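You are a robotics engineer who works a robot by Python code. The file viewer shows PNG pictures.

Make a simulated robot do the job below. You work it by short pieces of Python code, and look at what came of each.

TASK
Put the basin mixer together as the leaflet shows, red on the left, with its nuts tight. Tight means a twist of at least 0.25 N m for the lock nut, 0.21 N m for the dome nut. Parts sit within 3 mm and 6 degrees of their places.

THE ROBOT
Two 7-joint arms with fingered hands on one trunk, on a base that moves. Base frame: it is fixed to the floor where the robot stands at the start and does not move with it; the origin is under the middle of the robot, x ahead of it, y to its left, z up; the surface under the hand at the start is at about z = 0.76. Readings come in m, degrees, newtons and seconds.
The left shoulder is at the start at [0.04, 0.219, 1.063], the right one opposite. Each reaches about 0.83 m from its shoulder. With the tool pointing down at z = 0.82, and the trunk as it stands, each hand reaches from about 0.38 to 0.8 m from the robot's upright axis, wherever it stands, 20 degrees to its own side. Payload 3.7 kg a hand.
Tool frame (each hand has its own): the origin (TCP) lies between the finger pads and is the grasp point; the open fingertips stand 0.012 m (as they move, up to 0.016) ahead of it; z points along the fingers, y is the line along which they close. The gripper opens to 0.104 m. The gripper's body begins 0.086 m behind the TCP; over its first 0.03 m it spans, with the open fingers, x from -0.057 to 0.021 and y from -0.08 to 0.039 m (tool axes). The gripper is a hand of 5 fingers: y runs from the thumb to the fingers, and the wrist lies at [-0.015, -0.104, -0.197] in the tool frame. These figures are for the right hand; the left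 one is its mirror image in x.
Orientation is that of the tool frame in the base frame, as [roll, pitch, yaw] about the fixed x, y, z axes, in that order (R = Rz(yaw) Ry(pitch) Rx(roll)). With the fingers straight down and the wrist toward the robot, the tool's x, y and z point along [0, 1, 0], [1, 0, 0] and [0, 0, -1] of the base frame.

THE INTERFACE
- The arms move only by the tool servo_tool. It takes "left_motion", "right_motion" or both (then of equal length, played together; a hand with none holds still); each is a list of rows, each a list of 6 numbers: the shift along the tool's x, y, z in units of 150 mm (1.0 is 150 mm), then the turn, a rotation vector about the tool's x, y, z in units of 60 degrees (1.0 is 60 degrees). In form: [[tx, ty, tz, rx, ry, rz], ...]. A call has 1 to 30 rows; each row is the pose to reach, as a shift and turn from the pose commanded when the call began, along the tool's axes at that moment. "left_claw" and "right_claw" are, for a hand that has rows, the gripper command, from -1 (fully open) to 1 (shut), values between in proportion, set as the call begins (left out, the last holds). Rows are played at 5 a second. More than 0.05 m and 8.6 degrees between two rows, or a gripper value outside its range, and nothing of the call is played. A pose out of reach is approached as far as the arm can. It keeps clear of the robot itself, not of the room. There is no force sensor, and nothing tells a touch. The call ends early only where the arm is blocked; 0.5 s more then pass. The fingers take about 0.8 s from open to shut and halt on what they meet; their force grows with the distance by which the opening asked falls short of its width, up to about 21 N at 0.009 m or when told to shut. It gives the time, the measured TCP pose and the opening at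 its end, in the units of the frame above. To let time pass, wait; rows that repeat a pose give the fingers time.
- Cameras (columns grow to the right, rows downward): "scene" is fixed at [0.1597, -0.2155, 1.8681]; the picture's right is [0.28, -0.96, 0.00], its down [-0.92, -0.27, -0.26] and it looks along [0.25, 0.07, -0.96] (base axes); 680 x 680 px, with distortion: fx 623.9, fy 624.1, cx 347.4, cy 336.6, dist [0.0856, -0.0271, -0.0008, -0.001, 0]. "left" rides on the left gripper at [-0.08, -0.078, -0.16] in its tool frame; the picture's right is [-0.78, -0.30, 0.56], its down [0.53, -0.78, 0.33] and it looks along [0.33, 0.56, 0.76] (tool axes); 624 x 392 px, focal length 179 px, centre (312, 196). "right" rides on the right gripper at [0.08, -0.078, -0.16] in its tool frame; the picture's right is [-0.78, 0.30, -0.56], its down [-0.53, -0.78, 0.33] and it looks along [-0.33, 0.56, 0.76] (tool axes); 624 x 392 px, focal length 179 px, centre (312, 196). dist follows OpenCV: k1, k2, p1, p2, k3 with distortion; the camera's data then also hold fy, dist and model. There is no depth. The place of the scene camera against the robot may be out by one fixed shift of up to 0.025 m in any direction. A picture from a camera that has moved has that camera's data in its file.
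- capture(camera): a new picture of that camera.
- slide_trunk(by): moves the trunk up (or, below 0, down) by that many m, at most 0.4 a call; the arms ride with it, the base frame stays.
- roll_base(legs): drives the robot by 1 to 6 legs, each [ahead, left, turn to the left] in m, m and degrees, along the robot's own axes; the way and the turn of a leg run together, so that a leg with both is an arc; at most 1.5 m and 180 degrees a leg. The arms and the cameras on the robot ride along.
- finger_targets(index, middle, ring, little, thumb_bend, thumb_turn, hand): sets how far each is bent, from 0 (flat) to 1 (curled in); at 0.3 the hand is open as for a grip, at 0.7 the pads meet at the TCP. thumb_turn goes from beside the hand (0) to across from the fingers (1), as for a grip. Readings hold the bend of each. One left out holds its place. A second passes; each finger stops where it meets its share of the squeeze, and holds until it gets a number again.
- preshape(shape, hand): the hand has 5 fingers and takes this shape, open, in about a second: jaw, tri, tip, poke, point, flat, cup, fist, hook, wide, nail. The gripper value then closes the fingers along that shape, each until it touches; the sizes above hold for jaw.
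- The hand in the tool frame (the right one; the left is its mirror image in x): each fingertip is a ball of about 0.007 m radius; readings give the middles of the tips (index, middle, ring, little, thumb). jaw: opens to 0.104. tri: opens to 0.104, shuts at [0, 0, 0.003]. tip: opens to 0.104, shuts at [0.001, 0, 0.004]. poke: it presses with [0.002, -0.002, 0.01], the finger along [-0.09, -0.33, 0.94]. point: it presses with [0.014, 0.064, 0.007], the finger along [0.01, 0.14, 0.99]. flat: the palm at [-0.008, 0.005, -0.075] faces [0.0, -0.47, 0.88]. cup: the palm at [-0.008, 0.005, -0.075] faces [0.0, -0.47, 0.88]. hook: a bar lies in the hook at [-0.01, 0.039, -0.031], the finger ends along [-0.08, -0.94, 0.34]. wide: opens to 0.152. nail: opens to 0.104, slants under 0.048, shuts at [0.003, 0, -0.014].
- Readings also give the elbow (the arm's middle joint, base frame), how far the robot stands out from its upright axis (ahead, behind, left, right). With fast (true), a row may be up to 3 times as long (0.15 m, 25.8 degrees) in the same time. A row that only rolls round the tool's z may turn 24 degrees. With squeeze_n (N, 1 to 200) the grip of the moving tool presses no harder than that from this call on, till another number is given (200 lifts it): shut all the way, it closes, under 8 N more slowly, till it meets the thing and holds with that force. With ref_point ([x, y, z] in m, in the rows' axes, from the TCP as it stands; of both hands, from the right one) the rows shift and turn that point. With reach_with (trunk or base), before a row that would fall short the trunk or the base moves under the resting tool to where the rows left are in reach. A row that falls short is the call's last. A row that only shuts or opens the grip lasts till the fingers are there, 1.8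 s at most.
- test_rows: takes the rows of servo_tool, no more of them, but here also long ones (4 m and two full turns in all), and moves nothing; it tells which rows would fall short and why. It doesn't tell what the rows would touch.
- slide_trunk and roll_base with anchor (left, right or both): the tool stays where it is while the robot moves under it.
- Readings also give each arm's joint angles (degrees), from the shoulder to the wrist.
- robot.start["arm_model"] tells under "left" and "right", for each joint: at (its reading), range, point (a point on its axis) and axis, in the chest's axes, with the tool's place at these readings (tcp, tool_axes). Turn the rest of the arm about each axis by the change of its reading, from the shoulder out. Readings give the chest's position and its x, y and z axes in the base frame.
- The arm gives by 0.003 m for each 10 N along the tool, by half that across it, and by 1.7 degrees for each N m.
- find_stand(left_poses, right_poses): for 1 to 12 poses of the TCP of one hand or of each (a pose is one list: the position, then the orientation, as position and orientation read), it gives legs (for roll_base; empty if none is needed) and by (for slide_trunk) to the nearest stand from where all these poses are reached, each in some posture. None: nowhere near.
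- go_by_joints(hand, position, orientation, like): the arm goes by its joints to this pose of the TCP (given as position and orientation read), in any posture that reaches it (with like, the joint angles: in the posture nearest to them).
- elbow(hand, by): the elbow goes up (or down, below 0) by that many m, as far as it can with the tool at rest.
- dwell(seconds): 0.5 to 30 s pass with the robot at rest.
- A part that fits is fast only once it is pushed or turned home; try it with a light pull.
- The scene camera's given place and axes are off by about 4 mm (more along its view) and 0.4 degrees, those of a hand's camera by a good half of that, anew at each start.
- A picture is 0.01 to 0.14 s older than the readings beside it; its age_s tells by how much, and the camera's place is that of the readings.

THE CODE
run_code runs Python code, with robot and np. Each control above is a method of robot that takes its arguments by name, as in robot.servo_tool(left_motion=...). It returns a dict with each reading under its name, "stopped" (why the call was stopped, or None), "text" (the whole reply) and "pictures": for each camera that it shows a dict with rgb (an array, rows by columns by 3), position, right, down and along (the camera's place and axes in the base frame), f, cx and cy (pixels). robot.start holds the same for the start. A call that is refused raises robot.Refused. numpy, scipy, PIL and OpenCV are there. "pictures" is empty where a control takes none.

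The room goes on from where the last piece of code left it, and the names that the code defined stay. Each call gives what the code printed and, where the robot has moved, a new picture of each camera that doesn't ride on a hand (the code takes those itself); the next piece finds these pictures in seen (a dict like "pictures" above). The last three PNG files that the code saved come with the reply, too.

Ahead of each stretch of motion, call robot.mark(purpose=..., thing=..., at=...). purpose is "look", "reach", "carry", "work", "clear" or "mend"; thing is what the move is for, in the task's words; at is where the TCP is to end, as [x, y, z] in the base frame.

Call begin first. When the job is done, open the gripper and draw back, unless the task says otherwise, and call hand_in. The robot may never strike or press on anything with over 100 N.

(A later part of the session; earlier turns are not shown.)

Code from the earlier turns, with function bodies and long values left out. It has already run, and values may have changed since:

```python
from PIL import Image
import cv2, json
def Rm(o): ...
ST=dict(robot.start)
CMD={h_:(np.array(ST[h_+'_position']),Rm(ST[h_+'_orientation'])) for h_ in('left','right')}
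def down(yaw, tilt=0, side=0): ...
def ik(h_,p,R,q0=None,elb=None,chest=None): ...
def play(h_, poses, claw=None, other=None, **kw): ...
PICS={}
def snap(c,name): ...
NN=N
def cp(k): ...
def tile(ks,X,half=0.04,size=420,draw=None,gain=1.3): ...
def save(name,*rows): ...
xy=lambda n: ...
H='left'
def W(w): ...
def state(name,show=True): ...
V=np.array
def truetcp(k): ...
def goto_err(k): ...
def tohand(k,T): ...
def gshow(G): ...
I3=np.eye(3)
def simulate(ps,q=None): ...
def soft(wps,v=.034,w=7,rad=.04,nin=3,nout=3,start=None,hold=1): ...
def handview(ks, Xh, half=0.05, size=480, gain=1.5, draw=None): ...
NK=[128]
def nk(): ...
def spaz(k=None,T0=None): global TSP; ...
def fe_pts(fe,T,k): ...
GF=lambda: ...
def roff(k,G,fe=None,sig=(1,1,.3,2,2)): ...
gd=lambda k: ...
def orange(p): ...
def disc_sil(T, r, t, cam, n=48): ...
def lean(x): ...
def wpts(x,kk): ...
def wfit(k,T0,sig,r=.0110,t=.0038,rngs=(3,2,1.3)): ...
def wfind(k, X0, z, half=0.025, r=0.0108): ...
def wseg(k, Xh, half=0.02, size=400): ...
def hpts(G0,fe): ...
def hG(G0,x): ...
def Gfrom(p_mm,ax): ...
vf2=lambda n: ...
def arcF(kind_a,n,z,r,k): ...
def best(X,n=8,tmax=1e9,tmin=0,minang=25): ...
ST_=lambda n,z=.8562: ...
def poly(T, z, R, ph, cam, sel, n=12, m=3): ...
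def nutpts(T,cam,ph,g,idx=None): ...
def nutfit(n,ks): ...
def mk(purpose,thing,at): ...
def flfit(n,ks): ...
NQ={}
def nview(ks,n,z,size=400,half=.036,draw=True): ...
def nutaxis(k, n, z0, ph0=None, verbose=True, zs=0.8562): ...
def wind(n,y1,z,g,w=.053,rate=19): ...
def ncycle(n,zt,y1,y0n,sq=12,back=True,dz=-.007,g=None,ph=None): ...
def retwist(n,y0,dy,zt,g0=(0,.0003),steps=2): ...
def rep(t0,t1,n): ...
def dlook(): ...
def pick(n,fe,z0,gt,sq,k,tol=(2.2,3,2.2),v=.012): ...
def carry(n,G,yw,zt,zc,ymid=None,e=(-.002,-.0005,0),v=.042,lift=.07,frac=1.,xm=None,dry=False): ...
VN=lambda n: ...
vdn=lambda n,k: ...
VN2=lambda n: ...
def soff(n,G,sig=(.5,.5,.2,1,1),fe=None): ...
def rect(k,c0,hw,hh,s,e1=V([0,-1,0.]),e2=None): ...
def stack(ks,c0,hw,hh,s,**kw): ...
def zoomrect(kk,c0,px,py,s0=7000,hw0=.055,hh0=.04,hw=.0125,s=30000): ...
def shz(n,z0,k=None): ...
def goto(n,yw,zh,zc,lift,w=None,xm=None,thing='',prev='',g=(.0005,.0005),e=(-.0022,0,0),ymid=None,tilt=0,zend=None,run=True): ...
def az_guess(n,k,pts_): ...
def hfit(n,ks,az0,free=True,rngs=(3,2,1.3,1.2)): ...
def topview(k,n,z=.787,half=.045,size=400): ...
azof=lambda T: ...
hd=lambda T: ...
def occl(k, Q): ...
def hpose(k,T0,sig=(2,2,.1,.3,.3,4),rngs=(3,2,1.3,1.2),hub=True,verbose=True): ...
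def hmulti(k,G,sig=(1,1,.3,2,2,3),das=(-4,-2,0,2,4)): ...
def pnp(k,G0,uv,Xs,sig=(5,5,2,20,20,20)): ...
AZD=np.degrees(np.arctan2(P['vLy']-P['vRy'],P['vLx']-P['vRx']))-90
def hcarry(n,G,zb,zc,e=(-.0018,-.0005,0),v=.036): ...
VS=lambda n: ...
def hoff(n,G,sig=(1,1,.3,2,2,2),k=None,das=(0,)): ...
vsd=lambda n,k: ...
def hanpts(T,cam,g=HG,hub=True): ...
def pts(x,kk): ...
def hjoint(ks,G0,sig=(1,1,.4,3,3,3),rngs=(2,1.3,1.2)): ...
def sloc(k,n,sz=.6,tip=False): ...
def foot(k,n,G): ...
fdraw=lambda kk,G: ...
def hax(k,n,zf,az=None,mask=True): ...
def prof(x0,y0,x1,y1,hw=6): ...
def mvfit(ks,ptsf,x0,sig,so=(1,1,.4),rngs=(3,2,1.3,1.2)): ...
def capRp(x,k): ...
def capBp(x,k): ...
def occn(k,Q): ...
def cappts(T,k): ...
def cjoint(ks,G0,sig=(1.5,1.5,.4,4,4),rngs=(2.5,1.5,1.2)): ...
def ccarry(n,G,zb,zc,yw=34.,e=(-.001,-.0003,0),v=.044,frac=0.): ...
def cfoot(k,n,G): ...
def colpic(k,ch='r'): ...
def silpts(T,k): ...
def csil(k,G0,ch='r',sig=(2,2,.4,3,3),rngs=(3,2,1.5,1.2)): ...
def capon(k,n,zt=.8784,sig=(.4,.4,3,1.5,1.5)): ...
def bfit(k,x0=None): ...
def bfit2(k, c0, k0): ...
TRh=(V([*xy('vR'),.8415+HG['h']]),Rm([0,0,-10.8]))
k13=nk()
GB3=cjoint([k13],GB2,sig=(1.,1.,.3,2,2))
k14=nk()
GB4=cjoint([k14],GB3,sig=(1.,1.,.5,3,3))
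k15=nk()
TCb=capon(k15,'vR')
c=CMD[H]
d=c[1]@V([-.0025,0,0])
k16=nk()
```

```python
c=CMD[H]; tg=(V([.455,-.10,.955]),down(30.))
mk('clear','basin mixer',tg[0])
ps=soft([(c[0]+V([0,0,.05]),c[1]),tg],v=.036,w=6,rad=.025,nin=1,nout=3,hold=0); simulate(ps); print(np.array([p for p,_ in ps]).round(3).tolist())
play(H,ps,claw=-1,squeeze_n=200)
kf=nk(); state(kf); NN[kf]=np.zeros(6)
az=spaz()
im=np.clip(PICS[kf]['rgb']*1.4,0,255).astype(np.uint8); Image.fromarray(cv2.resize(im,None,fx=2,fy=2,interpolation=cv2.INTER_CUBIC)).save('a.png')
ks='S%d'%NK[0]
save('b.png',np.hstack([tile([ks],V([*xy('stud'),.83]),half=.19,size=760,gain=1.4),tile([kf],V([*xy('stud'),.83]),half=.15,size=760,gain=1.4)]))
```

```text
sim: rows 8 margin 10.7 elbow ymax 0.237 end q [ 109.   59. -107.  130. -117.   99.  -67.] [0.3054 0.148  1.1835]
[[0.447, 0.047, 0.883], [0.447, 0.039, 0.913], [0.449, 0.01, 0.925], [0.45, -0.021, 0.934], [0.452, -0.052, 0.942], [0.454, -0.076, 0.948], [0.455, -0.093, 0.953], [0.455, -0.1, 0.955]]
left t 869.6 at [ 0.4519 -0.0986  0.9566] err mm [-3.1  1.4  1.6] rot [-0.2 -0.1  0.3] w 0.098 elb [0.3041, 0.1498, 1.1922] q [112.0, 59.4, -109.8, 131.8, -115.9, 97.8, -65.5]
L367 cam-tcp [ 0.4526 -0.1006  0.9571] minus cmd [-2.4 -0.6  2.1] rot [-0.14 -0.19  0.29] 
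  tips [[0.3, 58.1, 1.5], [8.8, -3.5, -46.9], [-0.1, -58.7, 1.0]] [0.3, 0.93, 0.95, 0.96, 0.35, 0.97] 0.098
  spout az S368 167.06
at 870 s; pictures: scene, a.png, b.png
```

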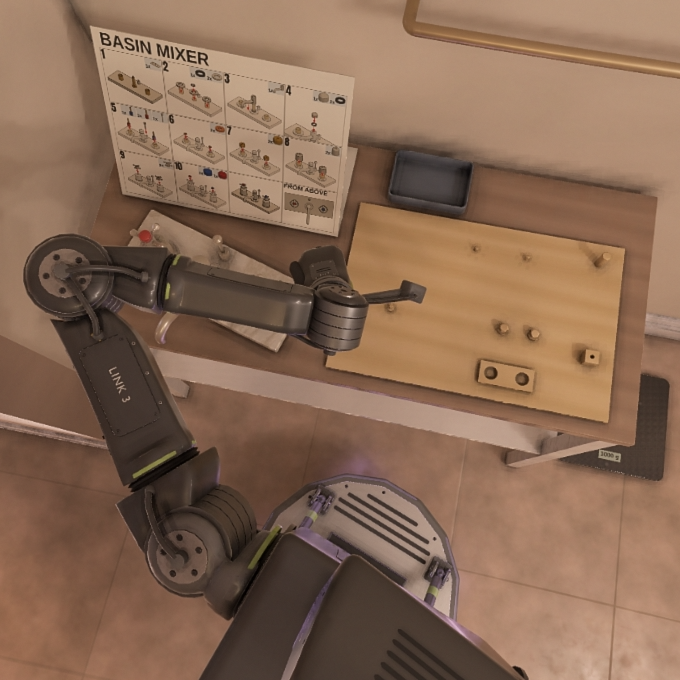

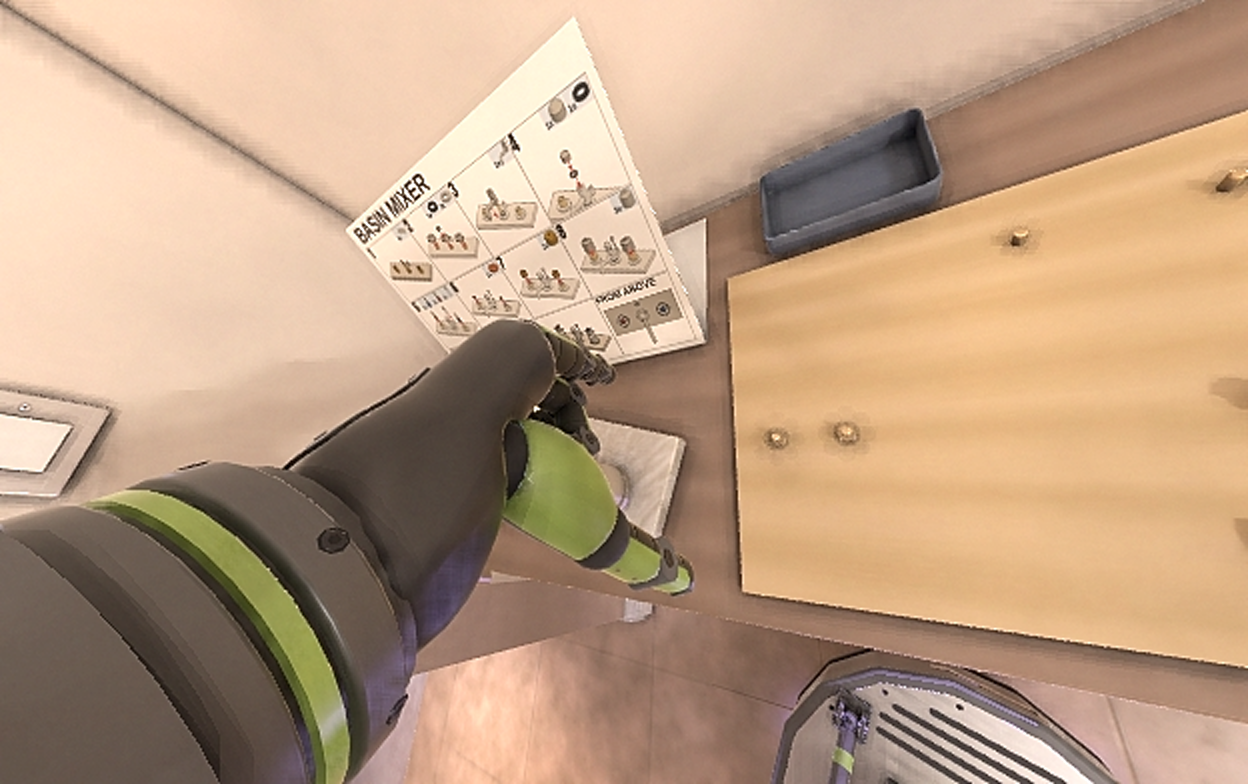

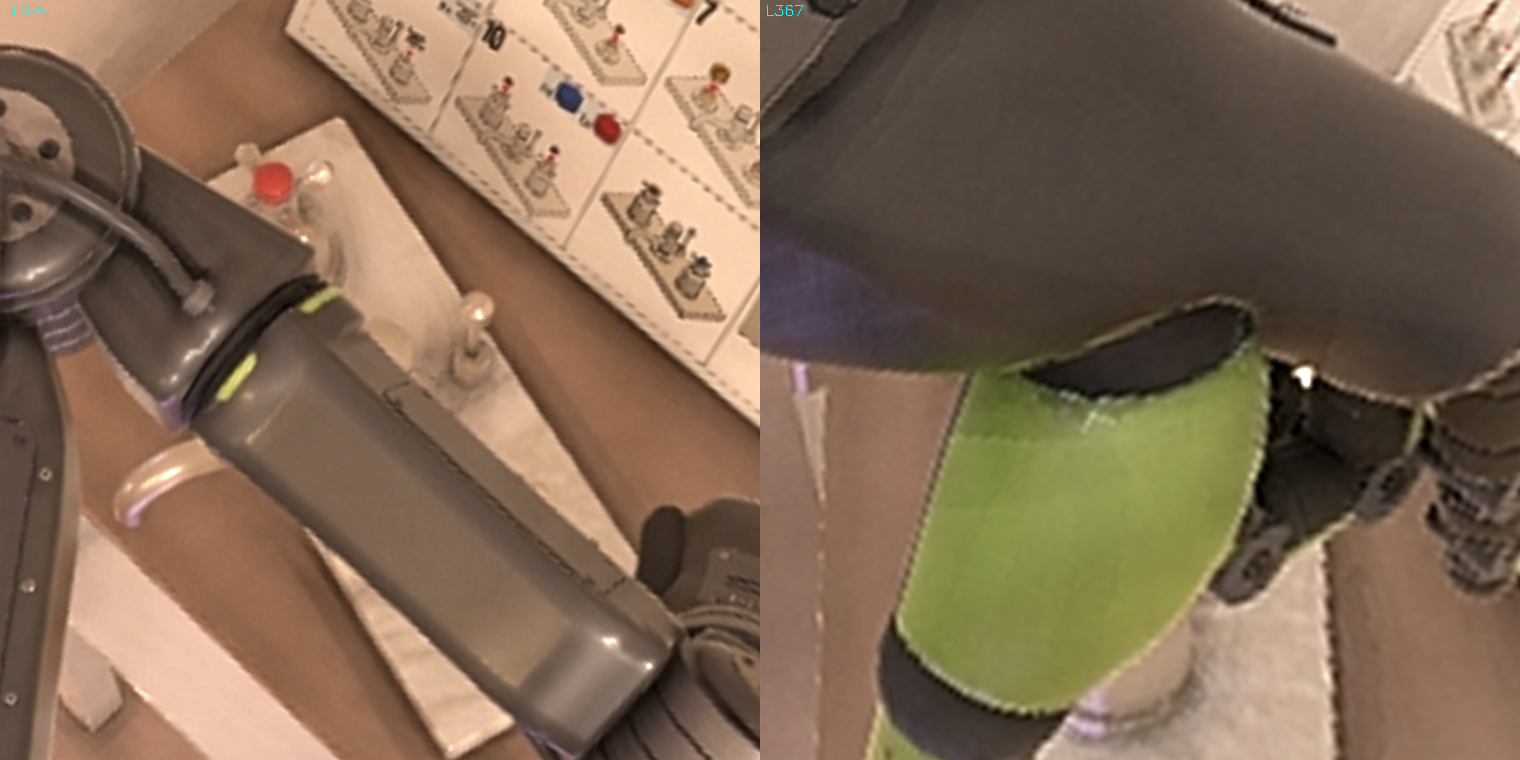

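```python
p=snap('right','Rf'); print(p['position'],p['along'])
Image.fromarray(cv2.resize(np.clip(p['rgb']*1.3,0,255).astype(np.uint8),None,fx=2,fy=2,interpolation=cv2.INTER_CUBIC)).save('a.png')
c=CMD[H]; tg=(V([.47,-.30,.975]),down(8.))
ps=soft([tg],v=.04,w=6,nin=2,nout=3,hold=0); simulate(ps)
```

```text
[ 0.2532 -0.5395  1.3377] [ 0.4563 -0.4586 -0.7625]
sim: rows 8 margin 13.8 elbow ymax 0.139 end q [ 108.   27. -103.  112. -112.   91.  -72.] [ 0.3777 -0.0101  1.2186]
at 872 s; pictures: a.png
```

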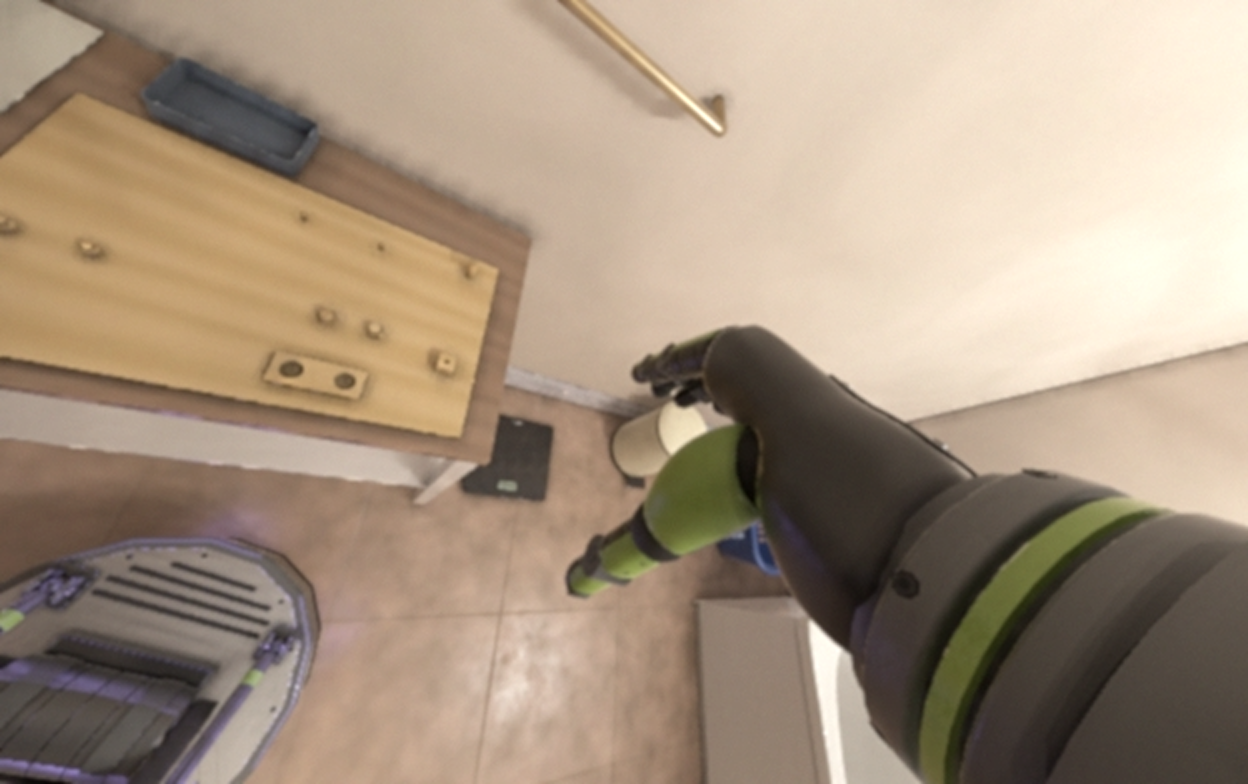

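```python
cam=V(cp(ks)['position']); chest=V(ST['chest position']); Ax=V(ST['chest axes']); print(cam,chest,Ax.round(2))
sh=chest+.04*Ax[0]+.219*Ax[1]
def segd(a,b,c,d):
    A=a+np.linspace(0,1,60)[:,None]*(b-a); B=c+np.linspace(0,1,200)[:,None]*(d-c); return np.linalg.norm(A[:,None]-B[None],axis=2).min()
c=CMD[H]
for t,yw in (([.47,-.30,.975],8),([.46,-.38,.93],25),([.45,-.40,.92],30),([.45,-.43,.93],25),([.44,-.42,.90],35)):
    ps=soft([(V(t),down(yw))],v=.045,w=6,nin=2,nout=3,hold=0); q=simulate(ps); _,_,el=ik(H,*ps[-1],q); wr=ps[-1][0]+ps[-1][1]@V([.015,-.104,-.197])
    print(t,yw,[round(min(segd(sh,el,cam,X),segd(el,wr,cam,X)),3) for X in (V([*xy('vR'),.877]),V([*xy('stud'),.87]))])
```

```text
[ 0.1505 -0.2162  1.8629] [-0.0145 -0.268   1.131 ] [[ 0.97 -0.24 -0.  ]
 [ 0.24  0.97  0.  ]
 [ 0.   -0.    1.  ]]
sim: rows 7 margin 13.9 elbow ymax 0.137 end q [ 108.   27. -103.  112. -112.   91.  -72.] [ 0.3777 -0.0101  1.2185]
[0.47, -0.3, 0.975] 8 [np.float64(0.028), np.float64(0.031)]
sim: rows 9 margin 14.0 elbow ymax 0.135 end q [ 101.    6. -103.   94. -110.   99.  -55.] [ 0.3836 -0.1244  1.1877]
[0.46, -0.38, 0.93] 25 [np.float64(0.077), np.float64(0.138)]
sim: rows 10 margin 13.4 elbow ymax 0.135 end q [  99.    1. -103.   88. -108.  101.  -50.] [ 0.378  -0.1533  1.1784]
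[0.45, -0.4, 0.92] 30 [np.float64(0.103), np.float64(0.164)]
sim: rows 10 margin 13.9 elbow ymax 0.135 end q [ 100.   -3. -103.   84. -109.   99.  -56.] [ 0.3707 -0.1731  1.1828]
[0.45, -0.43, 0.93] 25 [np.float64(0.118), np.float64(0.178)]
sim: rows 10 margin 11.8 elbow ymax 0.135 end q [  96.   -4. -104.   82. -108.  103.  -46.] [ 0.3701 -0.1823  1.1616]
[0.44, -0.42, 0.9] 35 [np.float64(0.13), np.float64(0.19)]
at 872 s; pictures: none, as the robot has not moved
```

```python
print(ST['right_position'],ST['right_elbow'])
tg=(V([.455,-.39,.905]),down(30.))
mk('clear','basin mixer',tg[0])
ps=soft([tg],v=.045,w=6,nin=2,nout=3,hold=0); simulate(ps)
play(H,ps)
snap('scene','Sfin'); spaz('Sfin')
dr=[cappts((V([*xy(n),.8777]),I3),'Sfin')[0] for n in('vL','vR')]+[hanpts((V([*xy(n),.869]),Rm([0,0,AZD])),cp('Sfin')['position'])[0] for n in('vL','vR')]
save('b.png',np.hstack([tile(['Sfin'],V([*xy('stud'),.83]),half=.19,size=800,gain=1.4),tile(['Sfin'],V([*xy('stud'),.83]),half=.19,size=800,gain=1.4,draw=dr)]))
```

```text
[0.3101, -0.6358, 1.1773] [-0.0713, -0.7212, 1.3474]
sim: rows 10 margin 13.9 elbow ymax 0.135 end q [  98.    3. -104.   90. -110.  100.  -50.] [ 0.3817 -0.1446  1.1696]
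left t 876.9 at [ 0.4536 -0.3915  0.9086] err mm [-1.4 -1.5  3.6] rot [-0.1 -0.2  0.3] w 0.098 elb [0.3789, -0.1435, 1.1716] q [98.7, 3.3, -104.4, 90.9, -109.5, 100.4, -49.2]
  spout az Sfin 167.07
at 877 s; pictures: scene, b.png
```

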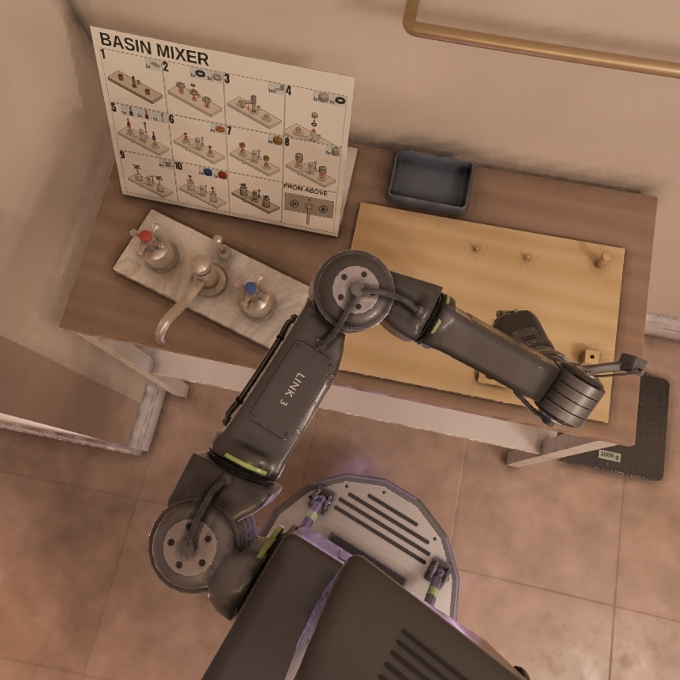

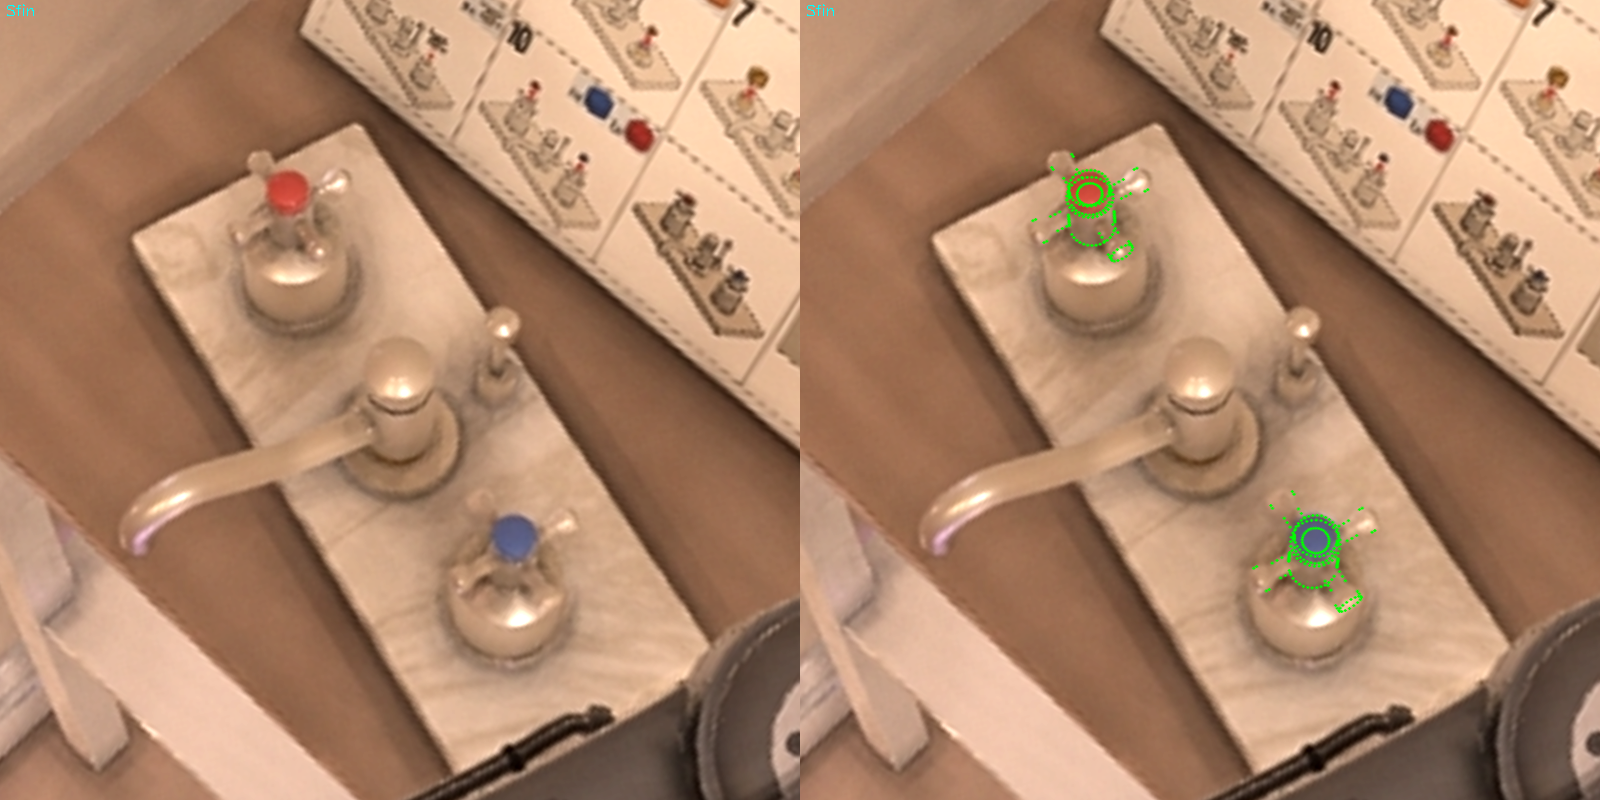

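Request:
hand_in()

```text
Handed in.
```

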